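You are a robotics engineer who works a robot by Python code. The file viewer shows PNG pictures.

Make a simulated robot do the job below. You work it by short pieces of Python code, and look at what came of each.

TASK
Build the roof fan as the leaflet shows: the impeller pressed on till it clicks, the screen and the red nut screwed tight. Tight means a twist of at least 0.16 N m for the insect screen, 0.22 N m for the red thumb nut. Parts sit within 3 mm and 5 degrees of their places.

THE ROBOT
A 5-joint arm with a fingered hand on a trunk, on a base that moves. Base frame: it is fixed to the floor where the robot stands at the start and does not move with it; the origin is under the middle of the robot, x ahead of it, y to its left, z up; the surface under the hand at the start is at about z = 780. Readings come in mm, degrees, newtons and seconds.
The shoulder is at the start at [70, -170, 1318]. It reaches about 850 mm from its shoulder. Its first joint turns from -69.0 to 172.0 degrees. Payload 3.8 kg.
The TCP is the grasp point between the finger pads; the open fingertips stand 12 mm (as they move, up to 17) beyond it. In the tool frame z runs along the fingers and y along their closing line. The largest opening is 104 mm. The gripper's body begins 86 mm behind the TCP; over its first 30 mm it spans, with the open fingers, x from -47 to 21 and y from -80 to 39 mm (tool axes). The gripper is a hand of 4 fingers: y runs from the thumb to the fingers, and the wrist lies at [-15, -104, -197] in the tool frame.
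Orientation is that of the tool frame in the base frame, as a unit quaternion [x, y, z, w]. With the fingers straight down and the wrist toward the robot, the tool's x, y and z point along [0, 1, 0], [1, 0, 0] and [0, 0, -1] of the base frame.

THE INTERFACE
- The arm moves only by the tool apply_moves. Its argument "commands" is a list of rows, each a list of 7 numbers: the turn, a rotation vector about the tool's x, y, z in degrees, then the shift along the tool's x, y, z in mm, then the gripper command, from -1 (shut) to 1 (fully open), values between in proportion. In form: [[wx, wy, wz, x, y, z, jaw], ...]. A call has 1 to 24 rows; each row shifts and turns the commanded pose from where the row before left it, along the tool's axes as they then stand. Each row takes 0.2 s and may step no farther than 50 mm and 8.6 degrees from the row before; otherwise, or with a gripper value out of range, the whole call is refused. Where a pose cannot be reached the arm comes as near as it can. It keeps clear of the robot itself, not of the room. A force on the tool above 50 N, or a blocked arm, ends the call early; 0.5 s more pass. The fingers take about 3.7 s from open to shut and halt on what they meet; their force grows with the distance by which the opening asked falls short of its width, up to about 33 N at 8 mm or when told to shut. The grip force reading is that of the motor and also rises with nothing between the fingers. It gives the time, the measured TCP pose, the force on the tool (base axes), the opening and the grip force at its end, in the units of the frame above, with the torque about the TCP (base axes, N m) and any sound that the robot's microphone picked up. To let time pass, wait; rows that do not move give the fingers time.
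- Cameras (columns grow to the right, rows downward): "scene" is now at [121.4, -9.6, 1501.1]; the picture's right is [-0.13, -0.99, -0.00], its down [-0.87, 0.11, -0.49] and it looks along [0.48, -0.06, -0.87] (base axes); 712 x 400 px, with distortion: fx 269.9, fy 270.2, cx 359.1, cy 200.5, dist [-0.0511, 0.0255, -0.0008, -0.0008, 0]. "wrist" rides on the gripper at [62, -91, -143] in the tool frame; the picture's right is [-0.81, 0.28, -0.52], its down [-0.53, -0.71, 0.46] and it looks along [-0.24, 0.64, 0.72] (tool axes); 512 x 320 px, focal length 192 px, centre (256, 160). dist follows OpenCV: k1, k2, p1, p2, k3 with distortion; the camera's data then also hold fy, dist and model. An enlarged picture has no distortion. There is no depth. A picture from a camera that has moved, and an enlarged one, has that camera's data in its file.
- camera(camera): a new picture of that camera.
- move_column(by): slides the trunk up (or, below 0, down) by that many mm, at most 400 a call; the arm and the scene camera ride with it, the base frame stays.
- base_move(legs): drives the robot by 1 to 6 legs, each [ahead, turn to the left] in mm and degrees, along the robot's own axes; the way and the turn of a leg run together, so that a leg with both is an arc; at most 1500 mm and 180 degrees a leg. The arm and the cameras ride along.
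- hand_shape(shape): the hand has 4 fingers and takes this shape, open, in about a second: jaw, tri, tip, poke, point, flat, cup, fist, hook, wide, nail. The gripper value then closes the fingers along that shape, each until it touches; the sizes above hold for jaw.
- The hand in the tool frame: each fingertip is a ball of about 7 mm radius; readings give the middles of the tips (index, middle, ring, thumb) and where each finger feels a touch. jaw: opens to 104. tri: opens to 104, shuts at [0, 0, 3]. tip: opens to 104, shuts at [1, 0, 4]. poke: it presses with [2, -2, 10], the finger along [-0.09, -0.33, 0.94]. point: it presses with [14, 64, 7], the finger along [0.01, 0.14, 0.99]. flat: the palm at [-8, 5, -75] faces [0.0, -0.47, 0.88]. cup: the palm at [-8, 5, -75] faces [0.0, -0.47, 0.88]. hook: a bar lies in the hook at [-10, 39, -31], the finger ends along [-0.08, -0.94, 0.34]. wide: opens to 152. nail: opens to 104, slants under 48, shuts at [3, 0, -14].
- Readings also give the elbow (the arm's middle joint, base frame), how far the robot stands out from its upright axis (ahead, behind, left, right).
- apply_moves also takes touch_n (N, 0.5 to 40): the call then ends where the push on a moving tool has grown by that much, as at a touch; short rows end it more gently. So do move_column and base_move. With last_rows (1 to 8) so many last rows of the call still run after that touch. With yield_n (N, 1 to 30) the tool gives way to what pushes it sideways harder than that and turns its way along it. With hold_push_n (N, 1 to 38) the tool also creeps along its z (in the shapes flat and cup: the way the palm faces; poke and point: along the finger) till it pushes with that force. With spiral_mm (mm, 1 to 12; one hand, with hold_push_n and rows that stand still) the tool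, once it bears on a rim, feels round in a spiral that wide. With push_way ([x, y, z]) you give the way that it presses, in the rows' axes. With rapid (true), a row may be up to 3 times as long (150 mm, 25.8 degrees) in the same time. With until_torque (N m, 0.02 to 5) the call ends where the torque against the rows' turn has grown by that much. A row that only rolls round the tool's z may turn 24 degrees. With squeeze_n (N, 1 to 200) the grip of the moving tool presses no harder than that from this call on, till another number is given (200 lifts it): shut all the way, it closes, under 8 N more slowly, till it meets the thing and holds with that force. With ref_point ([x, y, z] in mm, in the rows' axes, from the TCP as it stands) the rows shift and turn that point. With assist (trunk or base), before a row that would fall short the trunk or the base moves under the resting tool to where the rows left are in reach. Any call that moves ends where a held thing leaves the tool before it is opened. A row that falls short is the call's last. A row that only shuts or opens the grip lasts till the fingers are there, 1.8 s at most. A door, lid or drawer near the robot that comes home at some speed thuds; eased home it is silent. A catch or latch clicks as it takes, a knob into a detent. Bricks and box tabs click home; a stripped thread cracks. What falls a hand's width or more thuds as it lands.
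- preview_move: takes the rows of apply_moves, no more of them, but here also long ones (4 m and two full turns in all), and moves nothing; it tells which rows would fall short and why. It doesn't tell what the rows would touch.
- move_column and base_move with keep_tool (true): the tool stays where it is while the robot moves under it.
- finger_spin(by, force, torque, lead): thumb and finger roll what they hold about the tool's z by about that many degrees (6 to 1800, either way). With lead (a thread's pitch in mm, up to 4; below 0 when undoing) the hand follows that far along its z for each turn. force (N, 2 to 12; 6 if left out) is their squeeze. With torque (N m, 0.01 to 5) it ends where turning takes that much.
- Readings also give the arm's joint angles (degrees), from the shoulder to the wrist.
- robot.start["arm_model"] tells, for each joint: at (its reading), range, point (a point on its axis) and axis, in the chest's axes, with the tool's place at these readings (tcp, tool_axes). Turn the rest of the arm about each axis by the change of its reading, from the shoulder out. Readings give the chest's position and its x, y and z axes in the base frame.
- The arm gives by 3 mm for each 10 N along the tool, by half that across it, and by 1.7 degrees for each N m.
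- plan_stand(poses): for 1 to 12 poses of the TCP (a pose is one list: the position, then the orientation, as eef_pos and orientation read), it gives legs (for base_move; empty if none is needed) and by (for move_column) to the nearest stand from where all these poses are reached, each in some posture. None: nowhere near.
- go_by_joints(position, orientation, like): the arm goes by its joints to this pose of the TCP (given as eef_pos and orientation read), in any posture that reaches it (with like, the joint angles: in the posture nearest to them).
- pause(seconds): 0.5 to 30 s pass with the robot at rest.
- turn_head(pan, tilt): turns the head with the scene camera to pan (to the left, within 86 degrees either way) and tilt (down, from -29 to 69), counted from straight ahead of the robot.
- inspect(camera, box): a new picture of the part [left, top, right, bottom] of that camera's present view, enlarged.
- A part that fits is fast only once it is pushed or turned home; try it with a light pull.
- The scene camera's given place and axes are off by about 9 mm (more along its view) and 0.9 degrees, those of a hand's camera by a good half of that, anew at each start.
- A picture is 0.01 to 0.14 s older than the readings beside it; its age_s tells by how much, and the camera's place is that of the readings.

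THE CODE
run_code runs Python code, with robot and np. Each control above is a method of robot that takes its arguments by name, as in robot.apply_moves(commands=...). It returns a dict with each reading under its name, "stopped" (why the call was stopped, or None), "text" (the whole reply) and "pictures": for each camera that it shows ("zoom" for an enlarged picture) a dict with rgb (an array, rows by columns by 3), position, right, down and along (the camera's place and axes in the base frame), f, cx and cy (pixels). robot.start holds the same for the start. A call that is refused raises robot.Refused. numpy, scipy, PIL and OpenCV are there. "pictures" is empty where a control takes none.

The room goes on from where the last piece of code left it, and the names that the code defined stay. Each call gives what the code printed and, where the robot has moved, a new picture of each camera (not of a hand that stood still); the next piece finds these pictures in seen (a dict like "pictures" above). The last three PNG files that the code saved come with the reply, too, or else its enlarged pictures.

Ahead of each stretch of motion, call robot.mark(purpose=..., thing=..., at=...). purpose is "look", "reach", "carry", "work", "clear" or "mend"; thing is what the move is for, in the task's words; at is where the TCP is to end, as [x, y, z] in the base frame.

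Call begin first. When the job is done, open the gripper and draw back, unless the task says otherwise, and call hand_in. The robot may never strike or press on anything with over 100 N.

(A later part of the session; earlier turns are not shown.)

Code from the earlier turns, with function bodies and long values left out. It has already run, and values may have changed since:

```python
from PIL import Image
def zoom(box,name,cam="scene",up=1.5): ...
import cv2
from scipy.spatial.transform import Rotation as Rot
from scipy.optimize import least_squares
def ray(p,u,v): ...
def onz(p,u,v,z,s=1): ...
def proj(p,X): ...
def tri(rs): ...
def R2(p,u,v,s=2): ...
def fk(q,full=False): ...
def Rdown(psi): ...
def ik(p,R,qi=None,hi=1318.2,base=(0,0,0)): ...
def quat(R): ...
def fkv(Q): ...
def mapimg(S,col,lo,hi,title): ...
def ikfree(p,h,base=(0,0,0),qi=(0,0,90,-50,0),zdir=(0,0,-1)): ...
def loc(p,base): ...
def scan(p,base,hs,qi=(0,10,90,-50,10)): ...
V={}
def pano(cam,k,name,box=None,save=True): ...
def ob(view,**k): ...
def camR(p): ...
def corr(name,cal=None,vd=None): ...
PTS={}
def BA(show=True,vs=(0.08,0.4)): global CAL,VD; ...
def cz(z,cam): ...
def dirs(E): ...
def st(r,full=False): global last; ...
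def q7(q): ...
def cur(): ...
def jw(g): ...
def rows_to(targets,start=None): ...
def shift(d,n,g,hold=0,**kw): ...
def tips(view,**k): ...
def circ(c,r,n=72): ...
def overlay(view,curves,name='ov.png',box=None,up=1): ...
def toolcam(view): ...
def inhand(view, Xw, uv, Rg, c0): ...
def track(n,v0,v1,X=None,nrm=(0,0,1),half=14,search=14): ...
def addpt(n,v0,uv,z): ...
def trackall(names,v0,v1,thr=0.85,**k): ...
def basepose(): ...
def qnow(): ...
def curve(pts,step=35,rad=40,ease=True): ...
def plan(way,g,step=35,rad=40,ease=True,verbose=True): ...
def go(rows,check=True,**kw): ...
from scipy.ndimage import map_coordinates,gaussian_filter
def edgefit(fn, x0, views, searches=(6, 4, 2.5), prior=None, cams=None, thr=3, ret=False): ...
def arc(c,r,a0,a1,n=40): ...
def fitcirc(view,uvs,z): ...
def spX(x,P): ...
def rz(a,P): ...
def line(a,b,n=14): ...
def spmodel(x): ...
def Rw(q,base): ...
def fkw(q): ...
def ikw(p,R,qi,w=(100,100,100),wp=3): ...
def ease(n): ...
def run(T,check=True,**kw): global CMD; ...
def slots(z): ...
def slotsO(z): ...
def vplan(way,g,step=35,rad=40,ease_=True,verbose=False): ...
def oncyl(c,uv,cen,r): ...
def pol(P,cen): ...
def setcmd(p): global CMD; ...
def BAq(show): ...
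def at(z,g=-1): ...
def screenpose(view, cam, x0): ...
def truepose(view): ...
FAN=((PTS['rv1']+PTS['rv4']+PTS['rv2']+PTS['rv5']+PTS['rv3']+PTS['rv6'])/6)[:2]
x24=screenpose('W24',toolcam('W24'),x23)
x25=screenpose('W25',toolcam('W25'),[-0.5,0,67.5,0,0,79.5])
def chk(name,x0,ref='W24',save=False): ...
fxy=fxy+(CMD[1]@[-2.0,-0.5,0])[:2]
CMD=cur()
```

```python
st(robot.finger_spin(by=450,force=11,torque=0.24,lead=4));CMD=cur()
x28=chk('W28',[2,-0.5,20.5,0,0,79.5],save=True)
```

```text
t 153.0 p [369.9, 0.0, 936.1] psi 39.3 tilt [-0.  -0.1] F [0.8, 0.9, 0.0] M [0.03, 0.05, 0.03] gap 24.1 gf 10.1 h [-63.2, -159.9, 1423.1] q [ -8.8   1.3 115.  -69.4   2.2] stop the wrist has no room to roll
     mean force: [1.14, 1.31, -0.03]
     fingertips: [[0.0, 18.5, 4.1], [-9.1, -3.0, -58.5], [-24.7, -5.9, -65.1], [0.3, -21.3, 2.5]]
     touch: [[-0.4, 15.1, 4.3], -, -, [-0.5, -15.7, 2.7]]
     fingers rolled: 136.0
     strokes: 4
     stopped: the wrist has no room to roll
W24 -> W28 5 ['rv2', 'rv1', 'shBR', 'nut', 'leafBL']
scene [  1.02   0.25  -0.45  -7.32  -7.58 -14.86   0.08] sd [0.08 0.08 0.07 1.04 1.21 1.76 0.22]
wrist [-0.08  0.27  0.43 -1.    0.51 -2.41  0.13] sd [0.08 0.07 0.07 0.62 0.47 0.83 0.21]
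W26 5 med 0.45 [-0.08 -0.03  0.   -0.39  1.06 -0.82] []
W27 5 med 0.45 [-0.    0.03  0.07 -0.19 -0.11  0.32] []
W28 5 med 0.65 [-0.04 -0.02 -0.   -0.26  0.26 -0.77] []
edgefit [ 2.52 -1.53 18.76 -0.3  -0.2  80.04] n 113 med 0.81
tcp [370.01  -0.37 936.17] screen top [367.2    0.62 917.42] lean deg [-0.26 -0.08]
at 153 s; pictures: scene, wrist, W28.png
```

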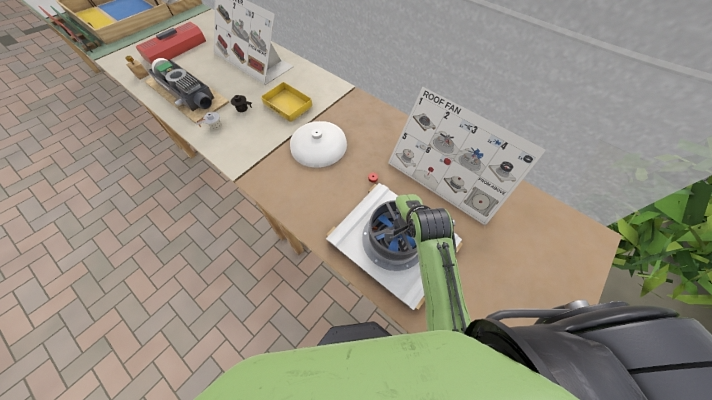

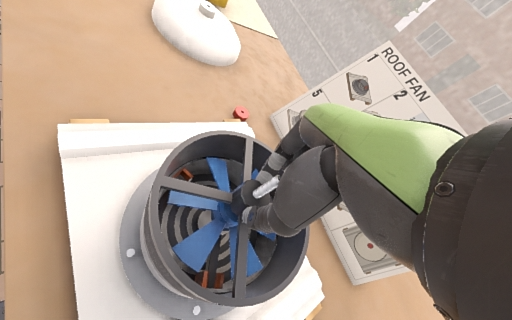

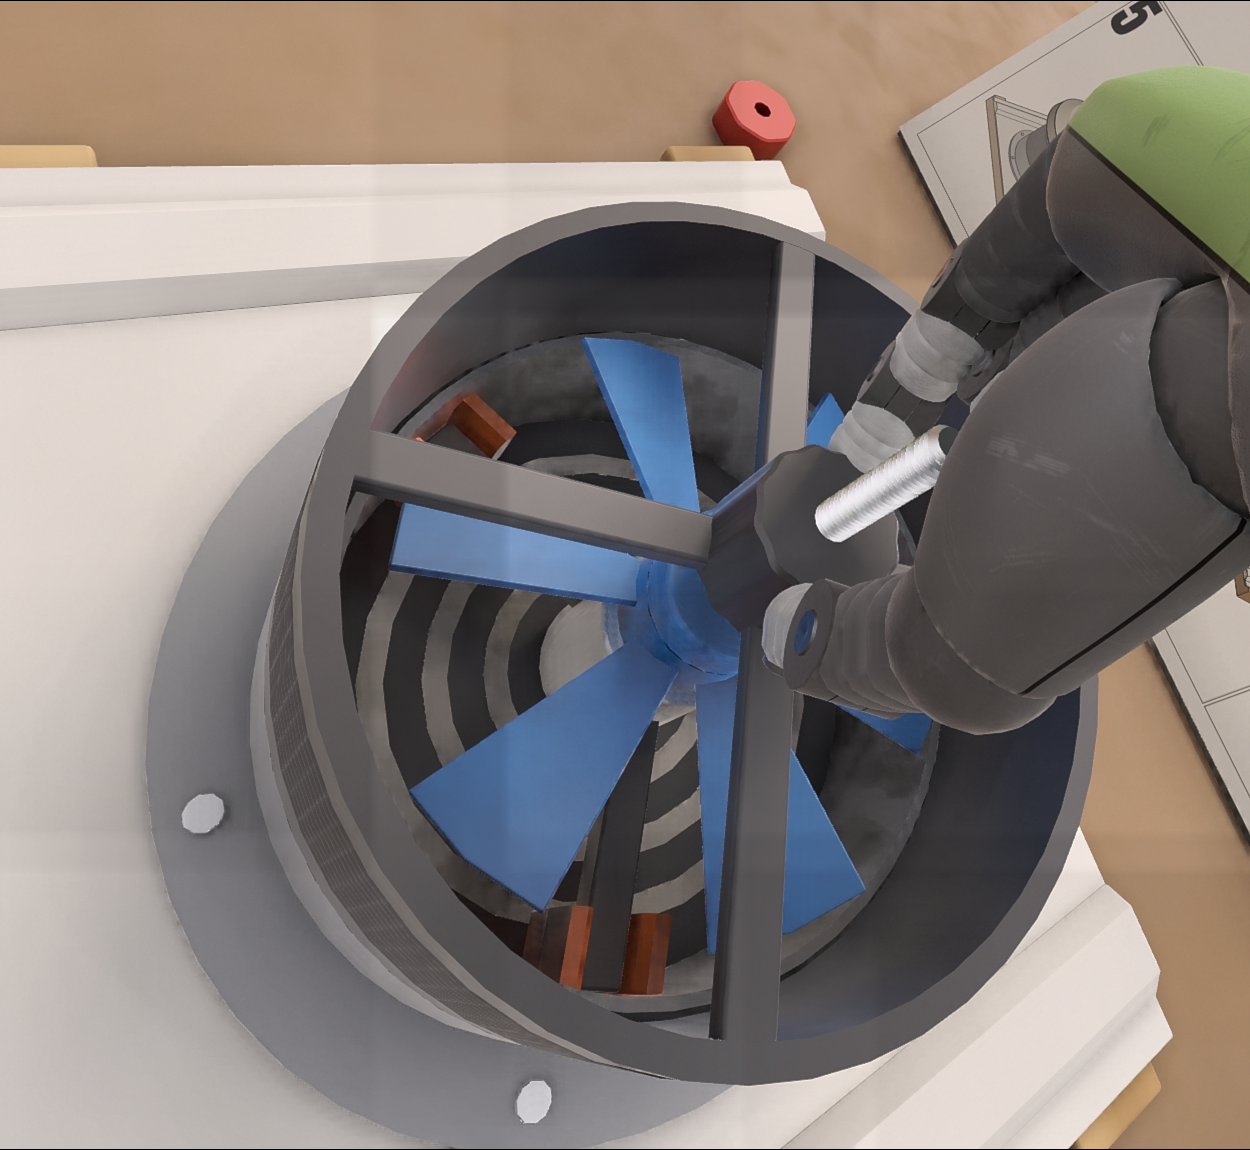

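```python
def twistposes(piv,angs,start=None):
    # turn about the vertical through piv (clockwise from above = positive), with the lean about the pinch line that the 5 joints need
    p0,R0=start or CMD;off=R0.T@(p0-piv);q=qnow();T=[];ph=0
    for a in angs:
        def pose(ph): R=Rot.from_euler('z',-a,degrees=True).as_matrix()@R0@Rot.from_euler('y',ph,degrees=True).as_matrix();return piv+R@off,R
        def f(x):
            p,R=pose(x[5]);pa,Ra=fkw(x[:5]);return np.r_[pa-p,200*Rot.from_matrix(R.T@Ra).as_rotvec()]
        s=least_squares(f,np.r_[q,ph]);q,ph=s.x[:5],s.x[5];assert np.linalg.norm(s.fun)<0.1
        T.append((*pose(ph),-1))
    print('last: turn',a,'lean',round(ph,1),'q',q.round());return T
def spokeang(view):
    c=corr(view);p,R=truepose(view);G=cv2.cvtColor(c['rgb'],cv2.COLOR_RGB2GRAY).astype(float);G=gaussian_filter(G,1);best=[]
    for a in np.arange(0,90,0.1):
        sc_=0
        for k in range(4):
            for y in(-5,5):
                u1=proj(c,rz(a+90*k,line([30,y-0.3,0],[75,y-0.3,0],20))+SCT);u2=proj(c,rz(a+90*k,line([30,y+0.3,0],[75,y+0.3,0],20))+SCT)
                sc_+=np.minimum(np.abs(map_coordinates(G,u1.T[::-1]-0.5,order=1)-map_coordinates(G,u2.T[::-1]-0.5,order=1)),25).sum()
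        best.append(sc_)
    return np.argmax(best)*0.1
SCT=np.array([367.2,0.6,917.4]);print('spokes',spokeang('W28'))
piv=CMD[0]+CMD[1]@[2.5,-1.5,3.5];ST0=CMD
run([(*CMD,-1)]*2,squeeze_n=20)
T=twistposes(piv,np.arange(1,25)*1.2)
r=run(T,until_torque=0.22)
st(robot.pause(seconds=0.6))
pano('wrist',5,'W29',[90,90,340,320]);
```

```text
spokes 55.5
t 153.8 p [370.9, -1.5, 936.7] psi 39.1 tilt [-0.1  0. ] F [1.9, -1.0, -0.3] M [-0.03, -0.05, -0.15] gap 23.3 gf 19.9 h [-62.2, -161.1, 1424.1] q [ -8.8   1.5 115.1 -69.3   2.4] stop None
     mean force: [1.41, -0.63, -0.18]
     fingertips: [[4.0, 19.0, 3.8], [-9.1, -3.0, -58.5], [-25.1, -3.7, -65.1], [2.3, -20.3, 2.8]]
     touch: [[3.6, 15.6, 4.0], -, -, [2.7, -14.5, 2.6]]
     joints allow a turn about the tool's z of: [0.0, 0.0]
   off cmd [ 1.  -1.5  0.6] [ 0.2  0.1 -0.3]
last: turn 28.799999999999997 lean 22.6 q [-15.   4. 115. -58.  41.]
t 157.4 p [369.4, -1.4, 936.4] psi 25.1 tilt [-4.2  8.9] F [5.2, -3.2, 0.5] M [-0.07, -0.07, 0.32] gap 21.1 gf 20.0 h [-62.0, -160.8, 1424.1] q [-10.8   2.8 115.6 -66.8  20.5] stop stopped in row 13: the torque grew by the amount asked; the commanded pose is now the measured one
     fingertips: [[2.5, 19.2, 4.6], [-9.1, -3.0, -58.5], [-25.1, -3.7, -65.1], [-1.0, -18.2, 2.6]]
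     touch: [[3.5, 15.9, 5.2], -, -, [-0.1, -14.9, 3.2]]
     joints allow a turn about the tool's z of: [0.0, 0.0]
     stopped in row 13: the torque grew by the amount asked; the commanded pose is now the measured one
   off cmd [0. 0. 0.] [0. 0. 0.]
t 158.0 p [369.4, -1.4, 936.4] psi 25.1 tilt [-4.2  8.9] F [5.7, -2.7, 0.5] M [-0.03, -0.03, 0.29] gap 21.5 gf 20.4 h [-61.9, -161.0, 1424.1] q [-10.8   2.8 115.6 -66.8  20.5] stop None
     mean force: [5.55, -3.16, 0.22]
     fingertips: [[2.5, 19.2, 4.6], [-9.1, -3.0, -58.5], [-25.1, -3.7, -65.1], [-2.8, -19.2, 3.4]]
     touch: [[3.2, 15.7, 5.4], -, -, [0.4, -14.7, 3.6]]
at 158 s; pictures: scene, wrist, W29.png
```

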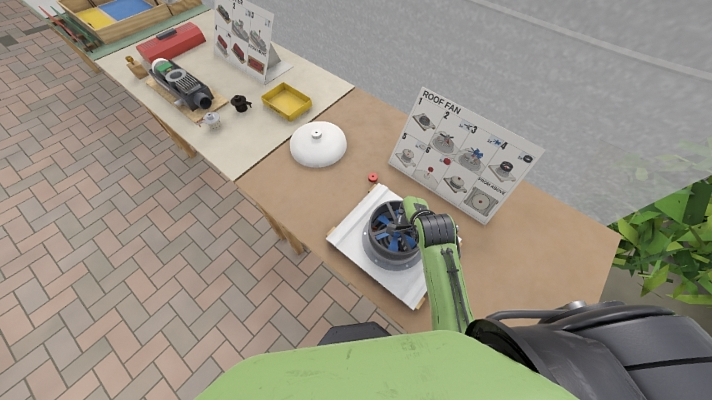

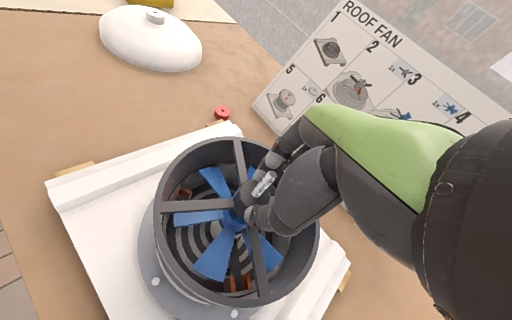

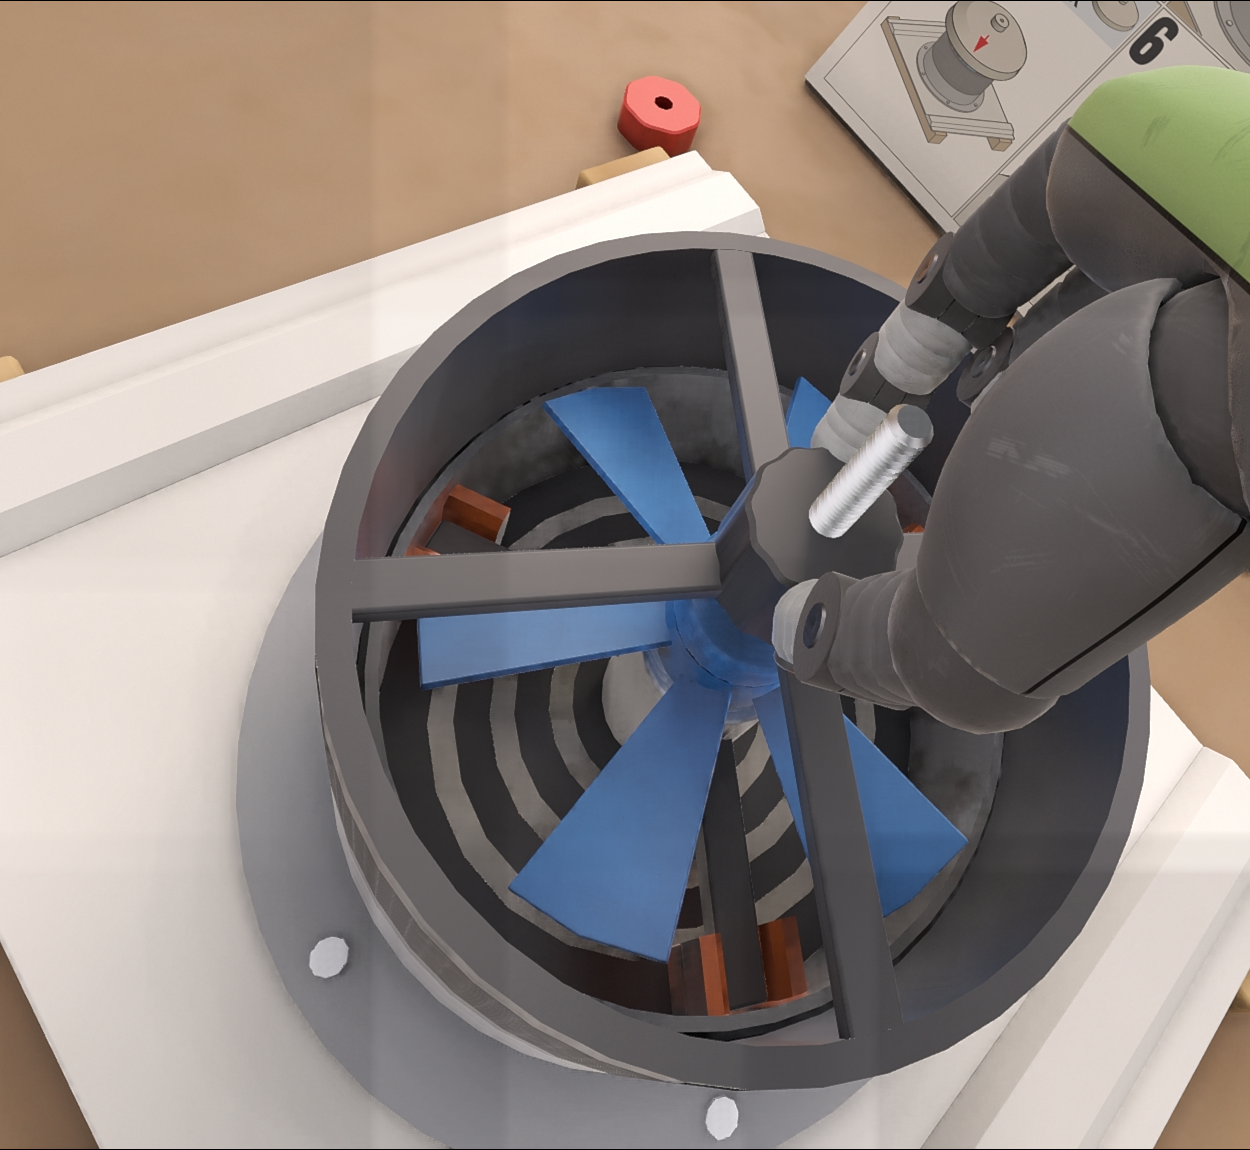

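```python
trackall(['rv2','rv1','nut','leafBL'],'W28','W29');BAq(['none']);print('spokes',spokeang('W29'))
CMD=cur();b,h=basepose()
robot.mark(purpose='clear',thing='insect screen',at=[369,-1,1035])
qa=ikw(*CMD,qnow())[0];pE=np.r_[CMD[0][:2],1040];qE=ikfree(pE,h,b,qnow())[0]
T=[(*CMD,jw(56))]
for t in ease(6):
    qi=qa+(qE-qa)*t;q,_,_=ikw(CMD[0]+(pE-CMD[0])*t,fkw(qi)[1],qi);T.append((*fkw(q),jw(56+25*t)))
run(T)
x30=chk('W30',[2,-1.5,122.5,0,0,79.5],ref='W25',save=True);print('spokes',spokeang('W30'))
pano('scene',4,'S30',[190,110,470,345])
Image.fromarray(np.hstack([V['W12c']['rgb'][:425],V['W14c']['rgb'][:425],V['W14n']['rgb'][:425]])).save('cc.png')
```

```text
W28 -> W29 4 ['rv2', 'rv1', 'nut', 'leafBL']
scene [  1.02   0.25  -0.46  -7.3   -7.56 -14.83   0.08] sd [0.08 0.08 0.07 1.04 1.21 1.76 0.22]
wrist [-0.07  0.28  0.42 -1.03  0.52 -2.37  0.13] sd [0.08 0.07 0.06 0.61 0.47 0.83 0.21]
W27 5 med 0.45 [-0.    0.02  0.07 -0.2  -0.09  0.25] []
W28 5 med 0.56 [-0.04 -0.02 -0.01 -0.27  0.27 -0.84] []
W29 4 med 0.64 [ 0.06  0.05  0.04  0.11 -0.44  0.92] []
spokes 54.2
t 161.3 p [368.2, -1.8, 1038.2] psi 38.8 tilt [-0.  -0.1] F [0.2, -0.6, -1.1] M [0.01, 0.02, 0.02] gap 80.0 gf 0.1 h [-64.2, -158.9, 1422.1] q [ -2.4   1.7 130.9 -91.6   2.6] stop None
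     fingertips: [[0.0, 46.9, 3.4], [-9.5, -4.1, -47.3], [-25.4, -7.0, -55.5], [0.3, -47.9, 2.8]]
     joints allow a turn about the tool's z of: [0.0, 0.0]
   off cmd [-1.2 -0.4 -1.8] [-0.1  0.  -0.3]
W25 -> W30 5 ['rv2', 'rv1', 'shBR', 'nut', 'leafBL']
scene [  1.01   0.26  -0.46  -7.43  -7.65 -14.82   0.09] sd [0.08 0.08 0.07 1.03 1.21 1.75 0.22]
wrist [-0.06  0.29  0.43 -1.05  0.55 -2.32  0.12] sd [0.08 0.07 0.06 0.61 0.47 0.82 0.2 ]
W28 5 med 0.59 [-0.05 -0.03 -0.02 -0.25  0.31 -0.84] []
W29 4 med 0.64 [ 0.06  0.04  0.03  0.13 -0.41  0.93] []
W30 5 med 0.51 [ 0.06  0.08  0.13 -0.12 -0.6  -0.17] []
edgefit [  4.     0.12 120.74   1.04  -0.28  78.66] n 94 med 0.66
tcp [ 369.08   -2.12 1038.45] screen top [366.87   0.88 917.7 ] lean deg [0.54 0.96]
spokes 50.6
at 161 s; pictures: scene, wrist, W30.png, S30.png, cc.png
```

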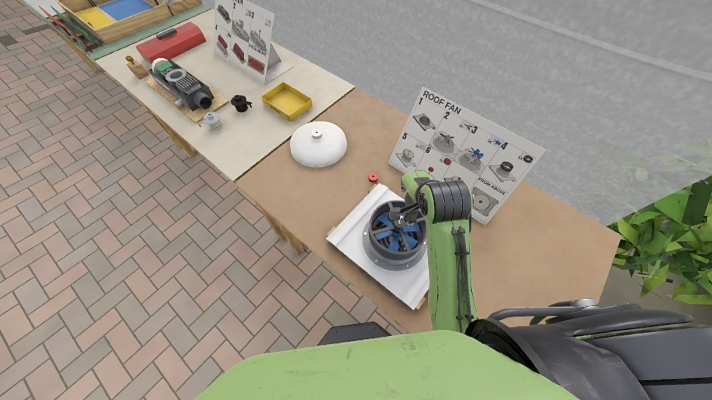

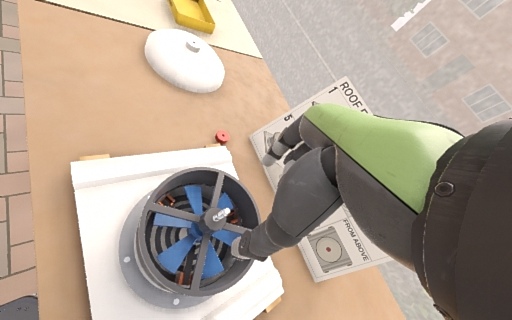

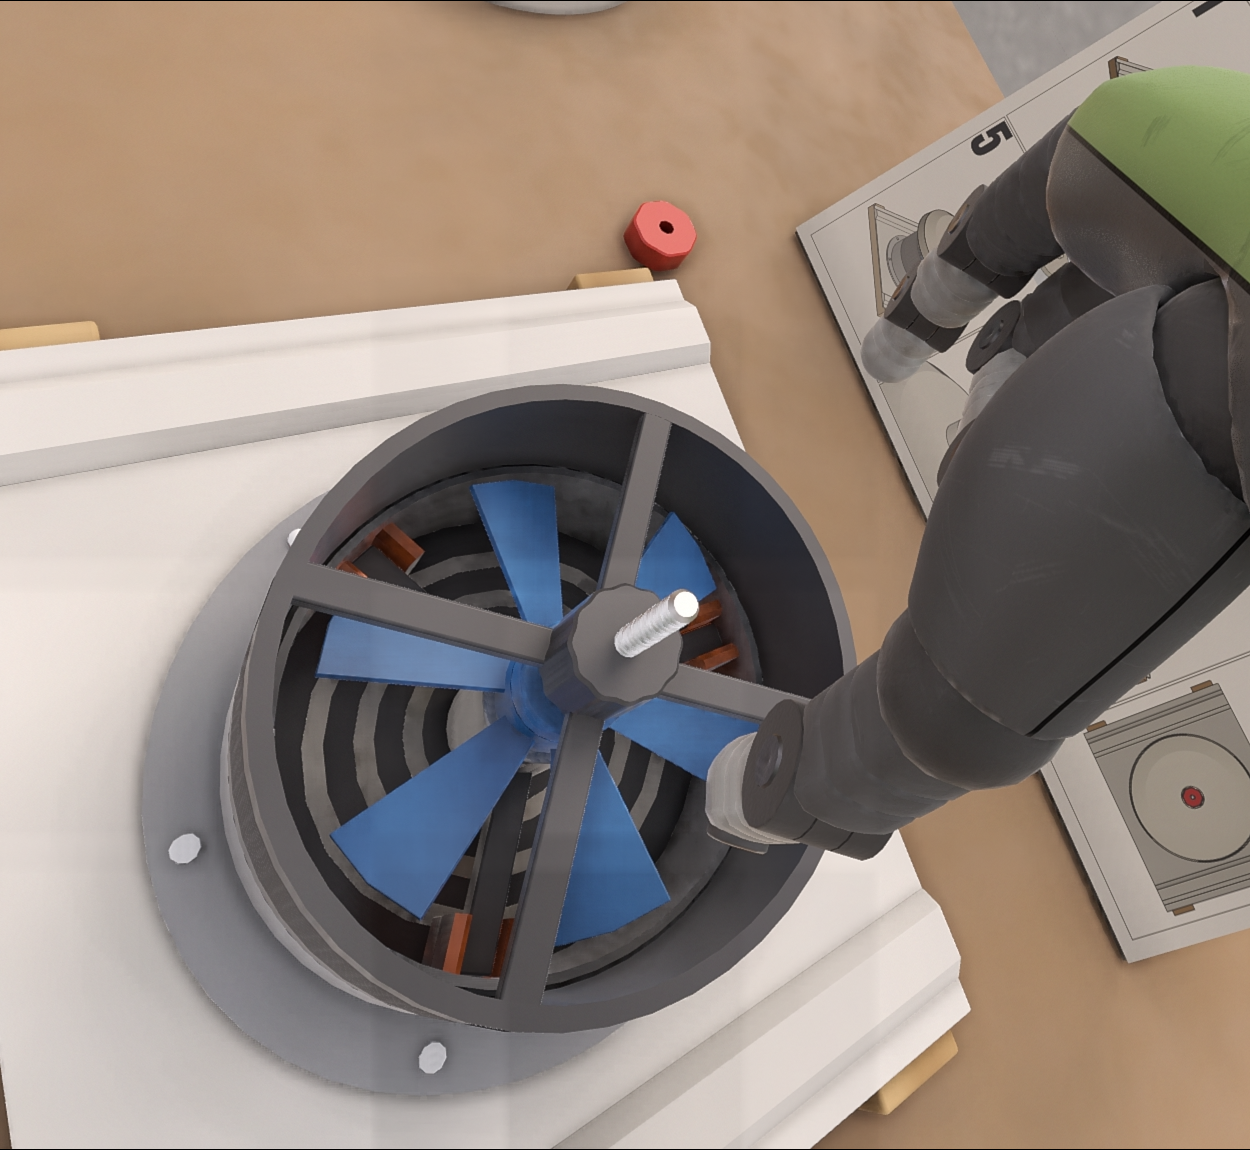

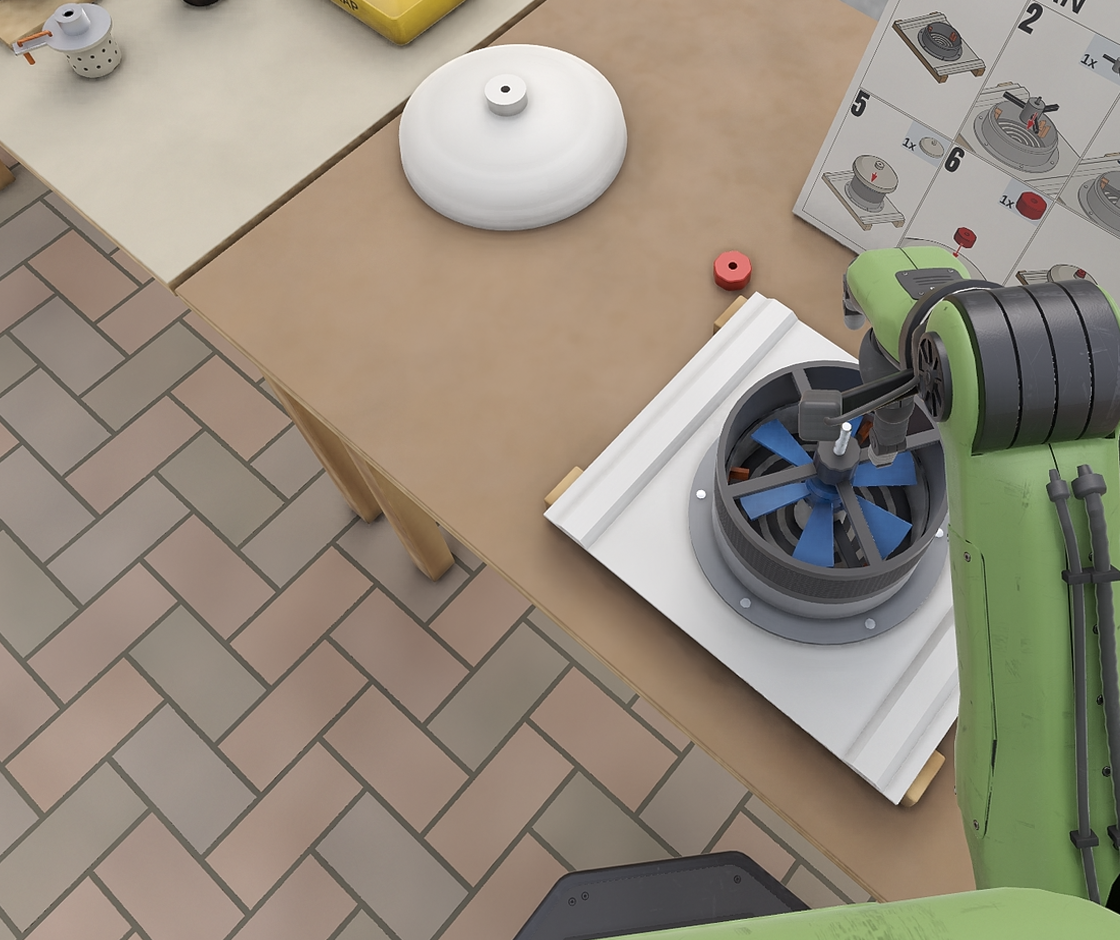

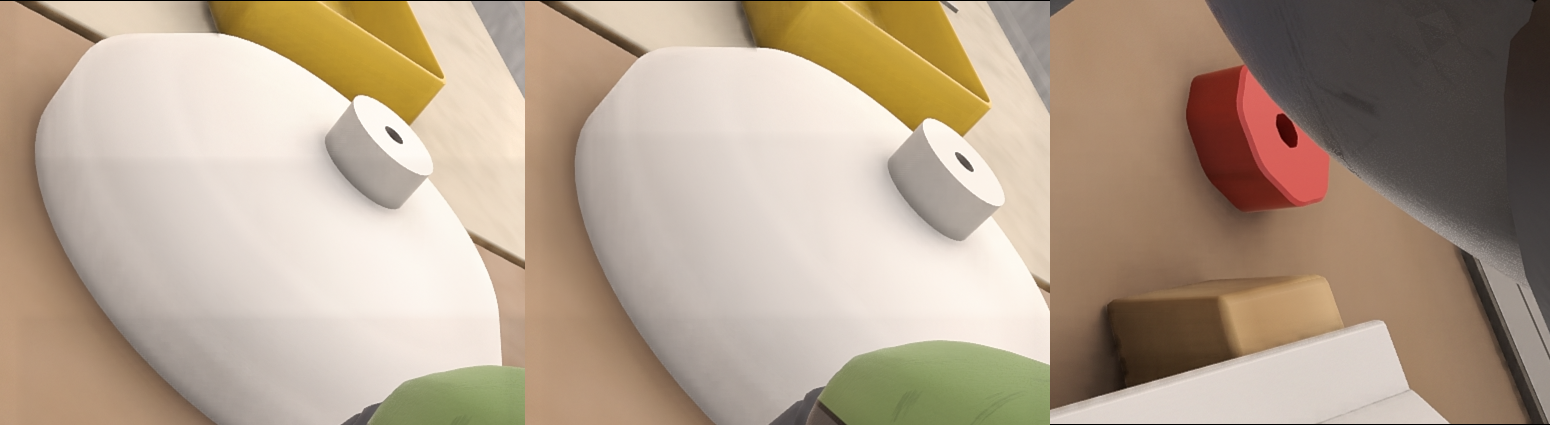

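```python
def spk(view,a,b_,z=917.4):
    d=onz(corr(view),*a,z)-onz(corr(view),*b_,z);return round(np.degrees(np.arctan2(d[1],d[0])),2)
print(spk('W28',(799,247),(751,1040)),spk('W29',(735,251),(877,1029)),spk('W30',(658,419),(526,1001)),spk('W25',(748,355),(616,1026),923.7))
ob('W12c',cap=(394,134));ob('W14c',cap=(964-525,161));ob('W14n',nut=(1287-1050,130),shBL=(1383-1050,320))
trackall(['cap','nut','rv1','rv2','rv3','shFL','shBL','leafBL'],'S4','S30')
ob('W30',stud2=(686,604));ob('S30',stud2=(846,427));ob('W29',stud2=(914,424))
BAq(['cap','nut','stud2'])
c=corr('S30');print('legs',onz(c,436,580,0),onz(c,368,522,0),'table corner',onz(c,176,291,780))
for z in(200,300): print('base',[loc(onz(c,u,v,z),b) for u,v in[(568,872),(737,851),(515,940),(808,909)]])
```

```text
55.51 53.84 50.92 50.64
S4 -> S30 8 ['cap', 'nut', 'rv1', 'rv2', 'rv3', 'shFL', 'shBL', 'leafBL']
scene [  1.01   0.2   -0.49  -6.9   -7.59 -14.99   0.01] sd [0.08 0.07 0.07 0.96 1.16 1.73 0.21]
wrist [-0.03  0.25  0.43 -1.08  0.71 -2.42  0.1 ] sd [0.07 0.07 0.06 0.6  0.45 0.81 0.2 ]
S30 9 med 0.57 [ 0.    0.   -0.03 -0.03 -0.08  0.08] []
W29 5 med 0.54 [ 0.06  0.04  0.02  0.08 -0.45  0.94] []
W30 6 med 0.52 [ 0.08  0.08  0.13 -0.16 -0.55 -0.22] []
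  nut [547.4 194.2 796.2] [0.8 0.6 1.1]
  cap [564.4 468.1 852.4] [1.3 1.3 1.4]
  stud2 [368.1   1.1 972.6] [1.3 0.4 2. ]
legs [283.78 523.19   0.  ] [296.86 675.3    0.  ] table corner [240.9  614.99 780.  ]
base [array([254.37, 103.31]), array([ 252.52, -100.74]), array([190.27, 169.57]), array([ 180.44, -174.44])]
base [array([244.98,  96.04]), array([243.27, -93.68]), array([185.39, 157.64]), array([ 176.25, -162.2 ])]
at 161 s; pictures: none, as the robot has not moved
```

```python
for v in('W25','W26','W27','W28','W29','W30'):
    p,R=truepose(v);psi_=np.degrees(np.arctan2(R[1,1],R[0,1]));z_=923.7 if v in('W25','W26') else 919 if v=='W27' else 917.4
    def fn(x,vv):
        Rr=Rot.from_rotvec(np.radians([x[3],x[4],0]))
        L=[arc([0,0,0],78.7,a0,a1,20) for a0,a1 in[(60,130),(155,220),(245,280)]]+[arc([0,0,0],84.3,a0,a1,20) for a0,a1 in[(50,130),(230,280)]]
        return [Rr.apply(P)+x[:3] for P in L]
    print(v,end=' ');edgefit(fn,[367.2,0.7,z_,0,0],[v],prior=[5,5,5,5,5])
for v,uv,z_ in(('W25',(815,552),979.2),('W27',(952,441),974.5),('W29',(914,424),972.9),('W30',(686,604),972.9)): print(v,onz(corr(v),*uv,z_))
```

```text
W25 edgefit [366.68   0.94 923.89  -0.25  -0.49] n 103 med 0.55
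W26 edgefit [366.83   1.   923.61  -0.18  -0.32] n 102 med 0.74
W27 edgefit [366.98   0.77 919.05  -0.09  -0.28] n 97 med 0.76
W28 edgefit [366.98   0.82 917.45  -0.19  -0.37] n 103 med 0.78
W29 edgefit [366.74   1.19 918.02  -0.35  -0.51] n 103 med 0.79
W30 edgefit [366.74   0.93 918.35  -0.22  -0.39] n 100 med 0.5
W25 [367.18   0.63 979.2 ]
W27 [368.31   0.78 974.5 ]
W29 [367.78   1.12 972.9 ]
W30 [367.93   1.15 972.9 ]
at 161 s; pictures: none, as the robot has not moved
```

```python
robot.mark(purpose='reach',thing='rain cap',at=[564,468,848])
st(robot.hand_shape(shape='tri'))
b,h=basepose();S2=np.array([-52,172]);d=S2-b[:2];az=np.degrees(np.arctan2(d[1],d[0]))
dc=PTS['cap'][:2]-S2;thc=np.degrees(np.arctan2(dc[1],dc[0])+np.arcsin(155/np.linalg.norm(dc)));print(az,thc,np.linalg.norm(dc))
st(robot.base_move(legs=[[0,float(az-b[2])],[float(np.linalg.norm(d)),0],[0,float(thc-az)]]))
st(robot.move_column(by=-42));CMD=cur();b,h=basepose()
for p in([564,468,848],[564,468,950]): print(loc(p,b),scan(p,b,[h]))
```

```text
t 162.2 p [368.2, -1.5, 1037.9] psi 38.8 tilt [-0.  -0.1] F [0.3, -0.5, -0.5] M [0.01, -0.03, -0.03] gap 96.6 gf 0.0 h [-64.2, -158.8, 1422.1] q [ -2.4   1.7 130.8 -91.5   2.7] stop None
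     fingertips: [[8.2, 57.2, 3.4], [-9.6, 53.5, 5.2], [-25.4, -7.0, -55.5], [-0.1, -58.7, 1.5]]
87.88787228451022 38.76390823423896 683.821047622004
t 169.4 p [368.4, 335.6, 1037.2] psi 38.7 tilt [-0.2 -0.1] F [0.2, -0.3, 0.2] M [-0.01, 0.0, 0.01] gap 97.6 gf 0.0 h [-63.2, 180.2, 1422.8] q [ -2.5   1.7 130.9 -91.5   2.7] stop None
     fingertips: [[9.2, 57.0, 2.8], [-7.9, 59.5, 4.2], [-25.4, -7.0, -55.5], [-0.1, -58.7, 1.5]]
t 170.9 p [369.3, 336.7, 995.9] psi 38.7 tilt [-0.  -0.1] F [0.3, 0.7, -0.7] M [-0.03, -0.01, 0.0] gap 97.6 gf 0.0 h [-64.3, 178.8, 1382.0] q [ -2.4   1.7 130.9 -91.6   2.7] stop None
     fingertips: [[9.2, 57.0, 2.8], [-7.9, 59.5, 4.2], [-25.4, -7.0, -55.5], [-0.1, -58.7, 1.5]]
[ 664.57 -191.7 ] ['1382:[34, 3, 47, -44, 4] psi35']
[ 664.57 -191.7 ] ['1382:[32, 3, 71, -66, 5] psi35']
at 171 s; pictures: scene, wrist
```

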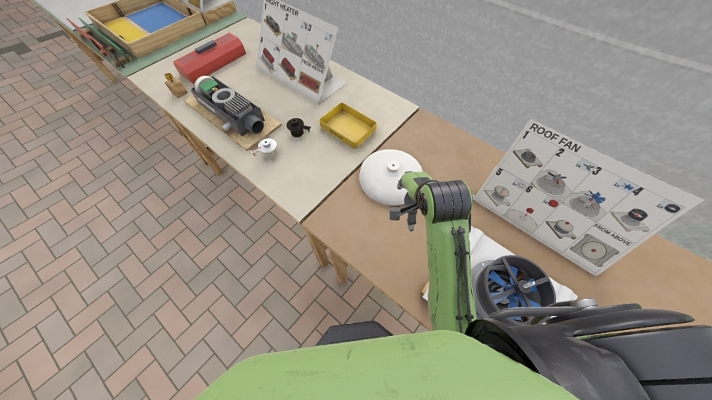

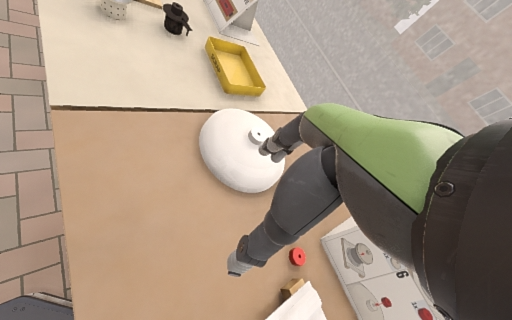

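```python
pano('wrist',5,'W31',[190,95,350,320],save=False)
print(proj(corr('W31'),[PTS['cap'],PTS['nut'],PTS['shBL'],PTS['leafBL']]))
cxy=PTS['cap'][:2]+(Rdown(35)@[0.5,1.2,0])[:2]
run(vplan([[*cxy,925],[*cxy,872]],(jw(98),jw(58)),step=28,rad=50))
pano('wrist',5,'W32',[120,100,340,320]);Image.fromarray(V['W31']['rgb']).save('W31.png')
```

```text
[[346.39 194.08]
 [550.09 803.66]
 [596.47 925.49]
 [651.92 718.54]]
t 182.0 p [563.5, 467.8, 871.3] psi 35.6 tilt [-0.2 -0. ] F [0.1, -0.3, -0.4] M [0.01, 0.0, 0.01] gap 58.0 gf 0.1 h [-64.0, 178.9, 1381.9] q [ 32.5   2.9  55.1 -50.8   4.3] stop None
     fingertips: [[8.1, 36.5, 4.3], [-8.8, 35.7, 3.8], [-25.4, -7.0, -55.5], [-0.6, -36.8, 2.6]]
     joints allow a turn about the tool's z of: [0.0, 0.0]
   off cmd [-1.6 -1.4 -0.7] [-0.   0.2 -0.1]
at 182 s; pictures: scene, wrist, W32.png, W31.png
```

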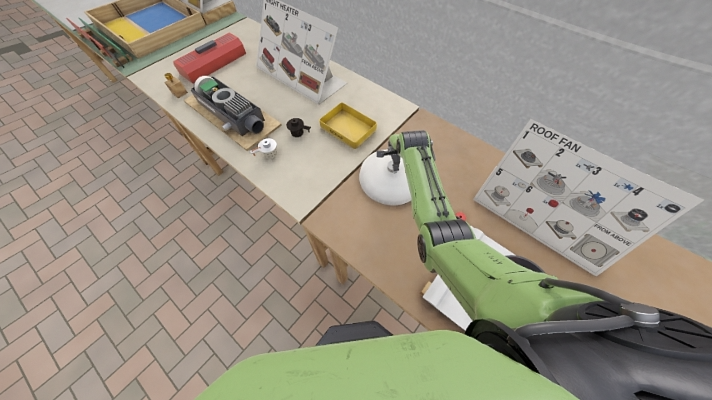

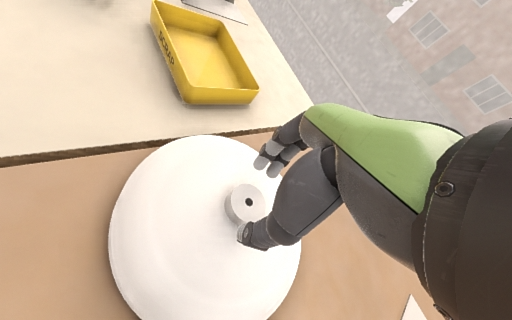

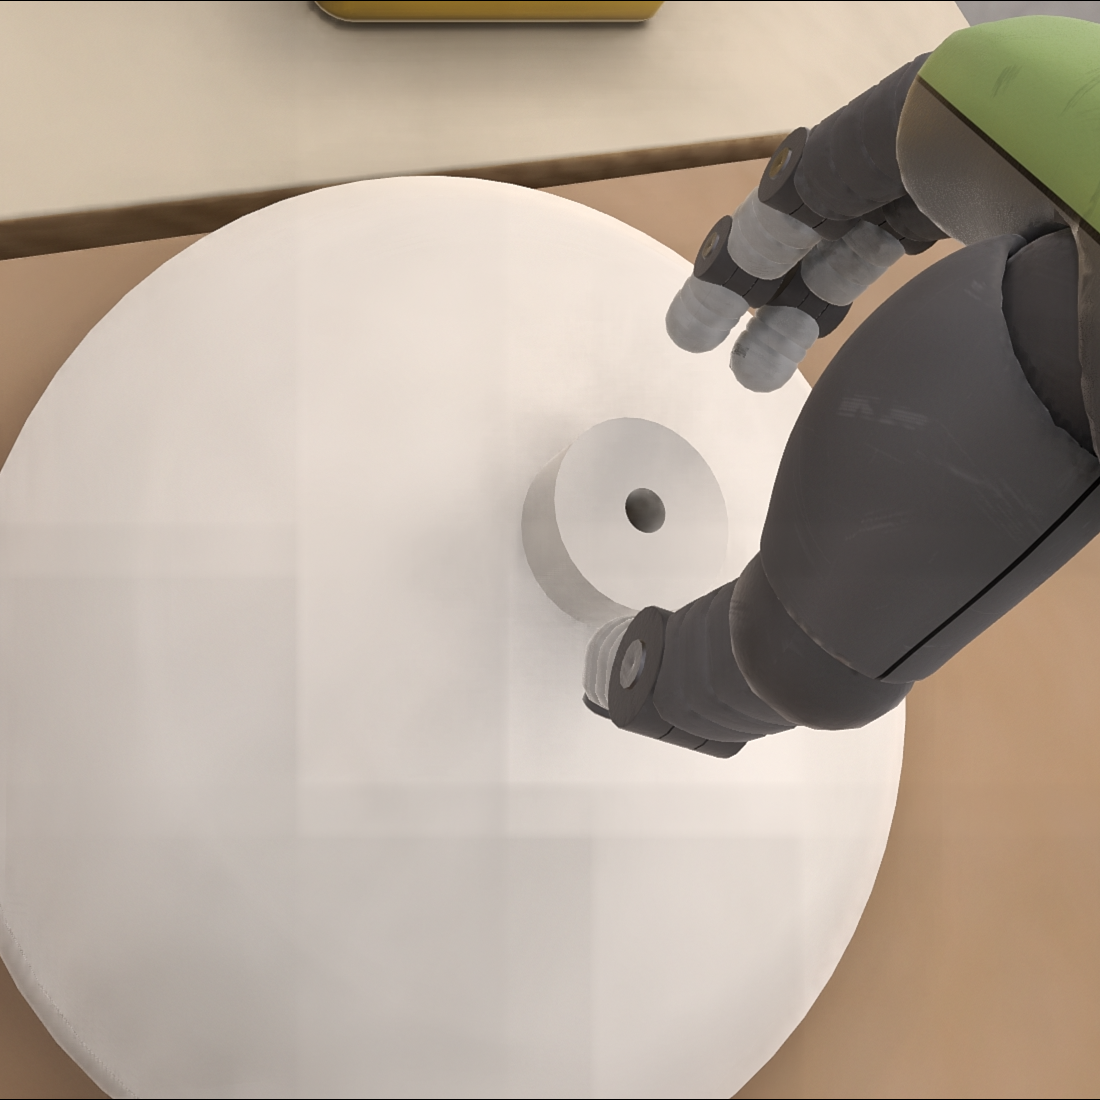

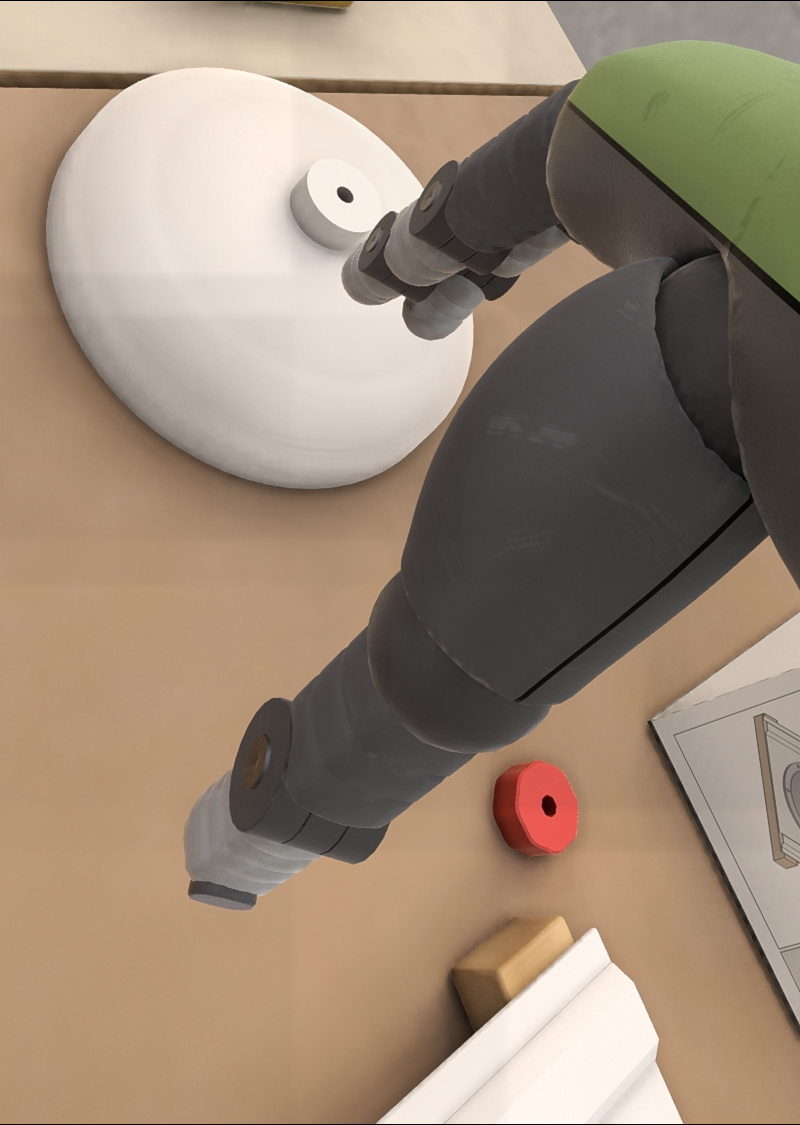

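```python
ob('W31',cap=(345,194),nut=(549,805),shBL=(595,928),leafBL=(650,720));ob('W32',cap=(645.3,510.3))
BAq(['cap','nut'])
c=corr('W32');zc_=PTS['cap'][2]
k=fitcirc('W32',[(554,495),(628,418),(727,520),(640,610),(580,570),(700,455)],zc_);print(k,fitcirc('W32',[(625,508),(643,488),(665,513),(647,533)],zc_))
print([oncyl(c,uv,k,k[2]) for uv in[(521,525),(545,590),(580,620)]])
for z in(780,795,800): print(z,fitcirc('W32',[(60,372),(200,237),(430,176),(660,240),(905,740),(800,1030)],z))
print(truepose('W32')[0],onz(toolcam('W32'),645.3,510.3,truepose('W32')[0][2]-zc_))
```

```text
scene [  1.     0.2   -0.5   -6.93  -7.64 -14.99   0.02] sd [0.08 0.06 0.06 0.91 1.15 1.73 0.21]
wrist [-0.02  0.26  0.42 -1.14  0.74 -2.49  0.13] sd [0.07 0.06 0.06 0.59 0.44 0.81 0.2 ]
S30 9 med 0.56 [ 0.    0.   -0.03 -0.03 -0.08  0.08] []
W31 4 med 0.51 [ 0.01  0.04 -0.03  0.27 -0.01  0.31] []
W32 1 med 0.11 [ 0.02 -0.01  0.   -0.14 -0.23  0.05] []
  nut [547.1 194.  796.4] [0.7 0.6 1. ]
  cap [564.  467.9 852.6] [0.9 0.7 1.1]
[564.02 468.    19.95] [564.04 467.93   4.65]
[array([546.9 , 478.24, 836.19]), array([544.37, 464.54, 836.99]), array([548.17, 455.88, 836.73])]
780 [576.9  467.77 125.26]
795 [568.92 467.65 117.33]
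800 [566.26 467.61 114.69]
[563.38 469.05 872.97] [-1.38 -0.07 20.39]
at 182 s; pictures: none, as the robot has not moved
```

```python
cxy=cxy+(CMD[1]@[-1.38+0.3,-0.07+1.2,0])[:2]
r=run(vplan([[*cxy,848.5]],(jw(58),jw(50)),step=5,ease_=False),touch_n=4)
run([(*CMD,-1)]*4,squeeze_n=10)
pano('wrist',5,'W33',[100,100,330,320],save=False)
robot.mark(purpose='carry',thing='rain cap',at=[*FAN,955])
run(vplan([[*cxy,872]],-1,step=7)+[])
pano('wrist',5,'W34',[100,100,330,320]);
def knobpose(view,x0):
    def fn(x,v):
        R=Rot.from_rotvec(np.radians([x[3],x[4],0]))
        L=[arc([0,0,0],20,-50,60,24),arc([0,0,0],4.65,0,340,20),arc([0,0,CAPZ],CAPR,-40,70,40)]
        return [R.apply(P)+x[:3] for P in L]
    return edgefit(fn,x0,[view],searches=(9,5,2.5),cams={view:toolcam(view)},prior=[5,5,1.5,5,5],thr=2)
CAPZ,CAPR=48.6,112.7
k32=knobpose('W32',[-1.38,-0.07,20.4,0,0]);k33=knobpose('W33',[-0.3,-1.2,-3.3,0,0]);k34=knobpose('W34',k33)
```

```text
t 183.6 p [566.0, 468.8, 850.1] psi 35.6 tilt [-0.1  0.1] F [0.2, 0.8, -0.2] M [0.01, 0.06, 0.01] gap 50.4 gf 0.1 h [-64.1, 178.9, 1381.9] q [ 34.2   3.   47.5 -44.9   4.3] stop None
     fingertips: [[9.3, 31.9, 3.7], [-8.4, 33.0, 3.9], [-25.4, -7.0, -55.5], [-0.8, -32.6, 3.1]]
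     joints allow a turn about the tool's z of: [0.0, 0.0]
   off cmd [-0.6 -0.2  1.6] [ 0.1  0.1 -0.2]
t 185.6 p [565.9, 468.6, 849.9] psi 35.6 tilt [-0.1  0.1] F [-0.5, 0.5, 0.1] M [0.05, -0.01, -0.01] gap 30.5 gf 6.6 h [-64.1, 178.8, 1381.9] q [ 34.1   3.   47.5 -44.9   4.3] stop None
     mean force: [-0.09, 0.04, 0.15]
     fingertips: [[8.7, 19.4, 3.1], [-9.4, 19.8, 2.4], [-24.7, -7.2, -63.1], [0.2, -28.5, 2.6]]
     touch: [[5.7, 16.8, 3.7], [-7.3, 14.5, 4.0], -, [-1.1, -22.1, 2.8]]
     joints allow a turn about the tool's z of: [0.0, 0.0]
   off cmd [-0.7 -0.4  1.4] [ 0.1  0.1 -0.2]
t 187.3 p [566.1, 469.5, 871.4] psi 35.6 tilt [-0.2 -0.2] F [0.0, 0.3, -2.4] M [0.0, 0.0, -0.02] gap 29.2 gf 10.4 h [-62.7, 178.8, 1379.4] q [ 33.1   3.1  54.1 -50.4   4.3] stop None
     fingertips: [[8.7, 19.4, 3.1], [-9.8, 18.9, 3.7], [-24.8, -3.1, -64.6], [-0.6, -26.6, 2.7]]
     touch: [[5.6, 16.2, 3.7], [-7.5, 13.3, 4.6], -, [-0.3, -22.1, 2.6]]
     joints allow a turn about the tool's z of: [0.0, 0.0]
   off cmd [-0.5  0.5 -0.6] [-0.2  0.2  0. ]
edgefit [-1.41 -0.04 20.34  0.01 -0.5 ] n 79 med 0.1
edgefit [ 0.03 -3.07 -2.92  0.05 -0.56] n 86 med 0.23
edgefit [ 0.38 -3.42 -3.81  0.64 -2.06] n 74 med 0.33
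at 187 s; pictures: scene, wrist, W34.png
```

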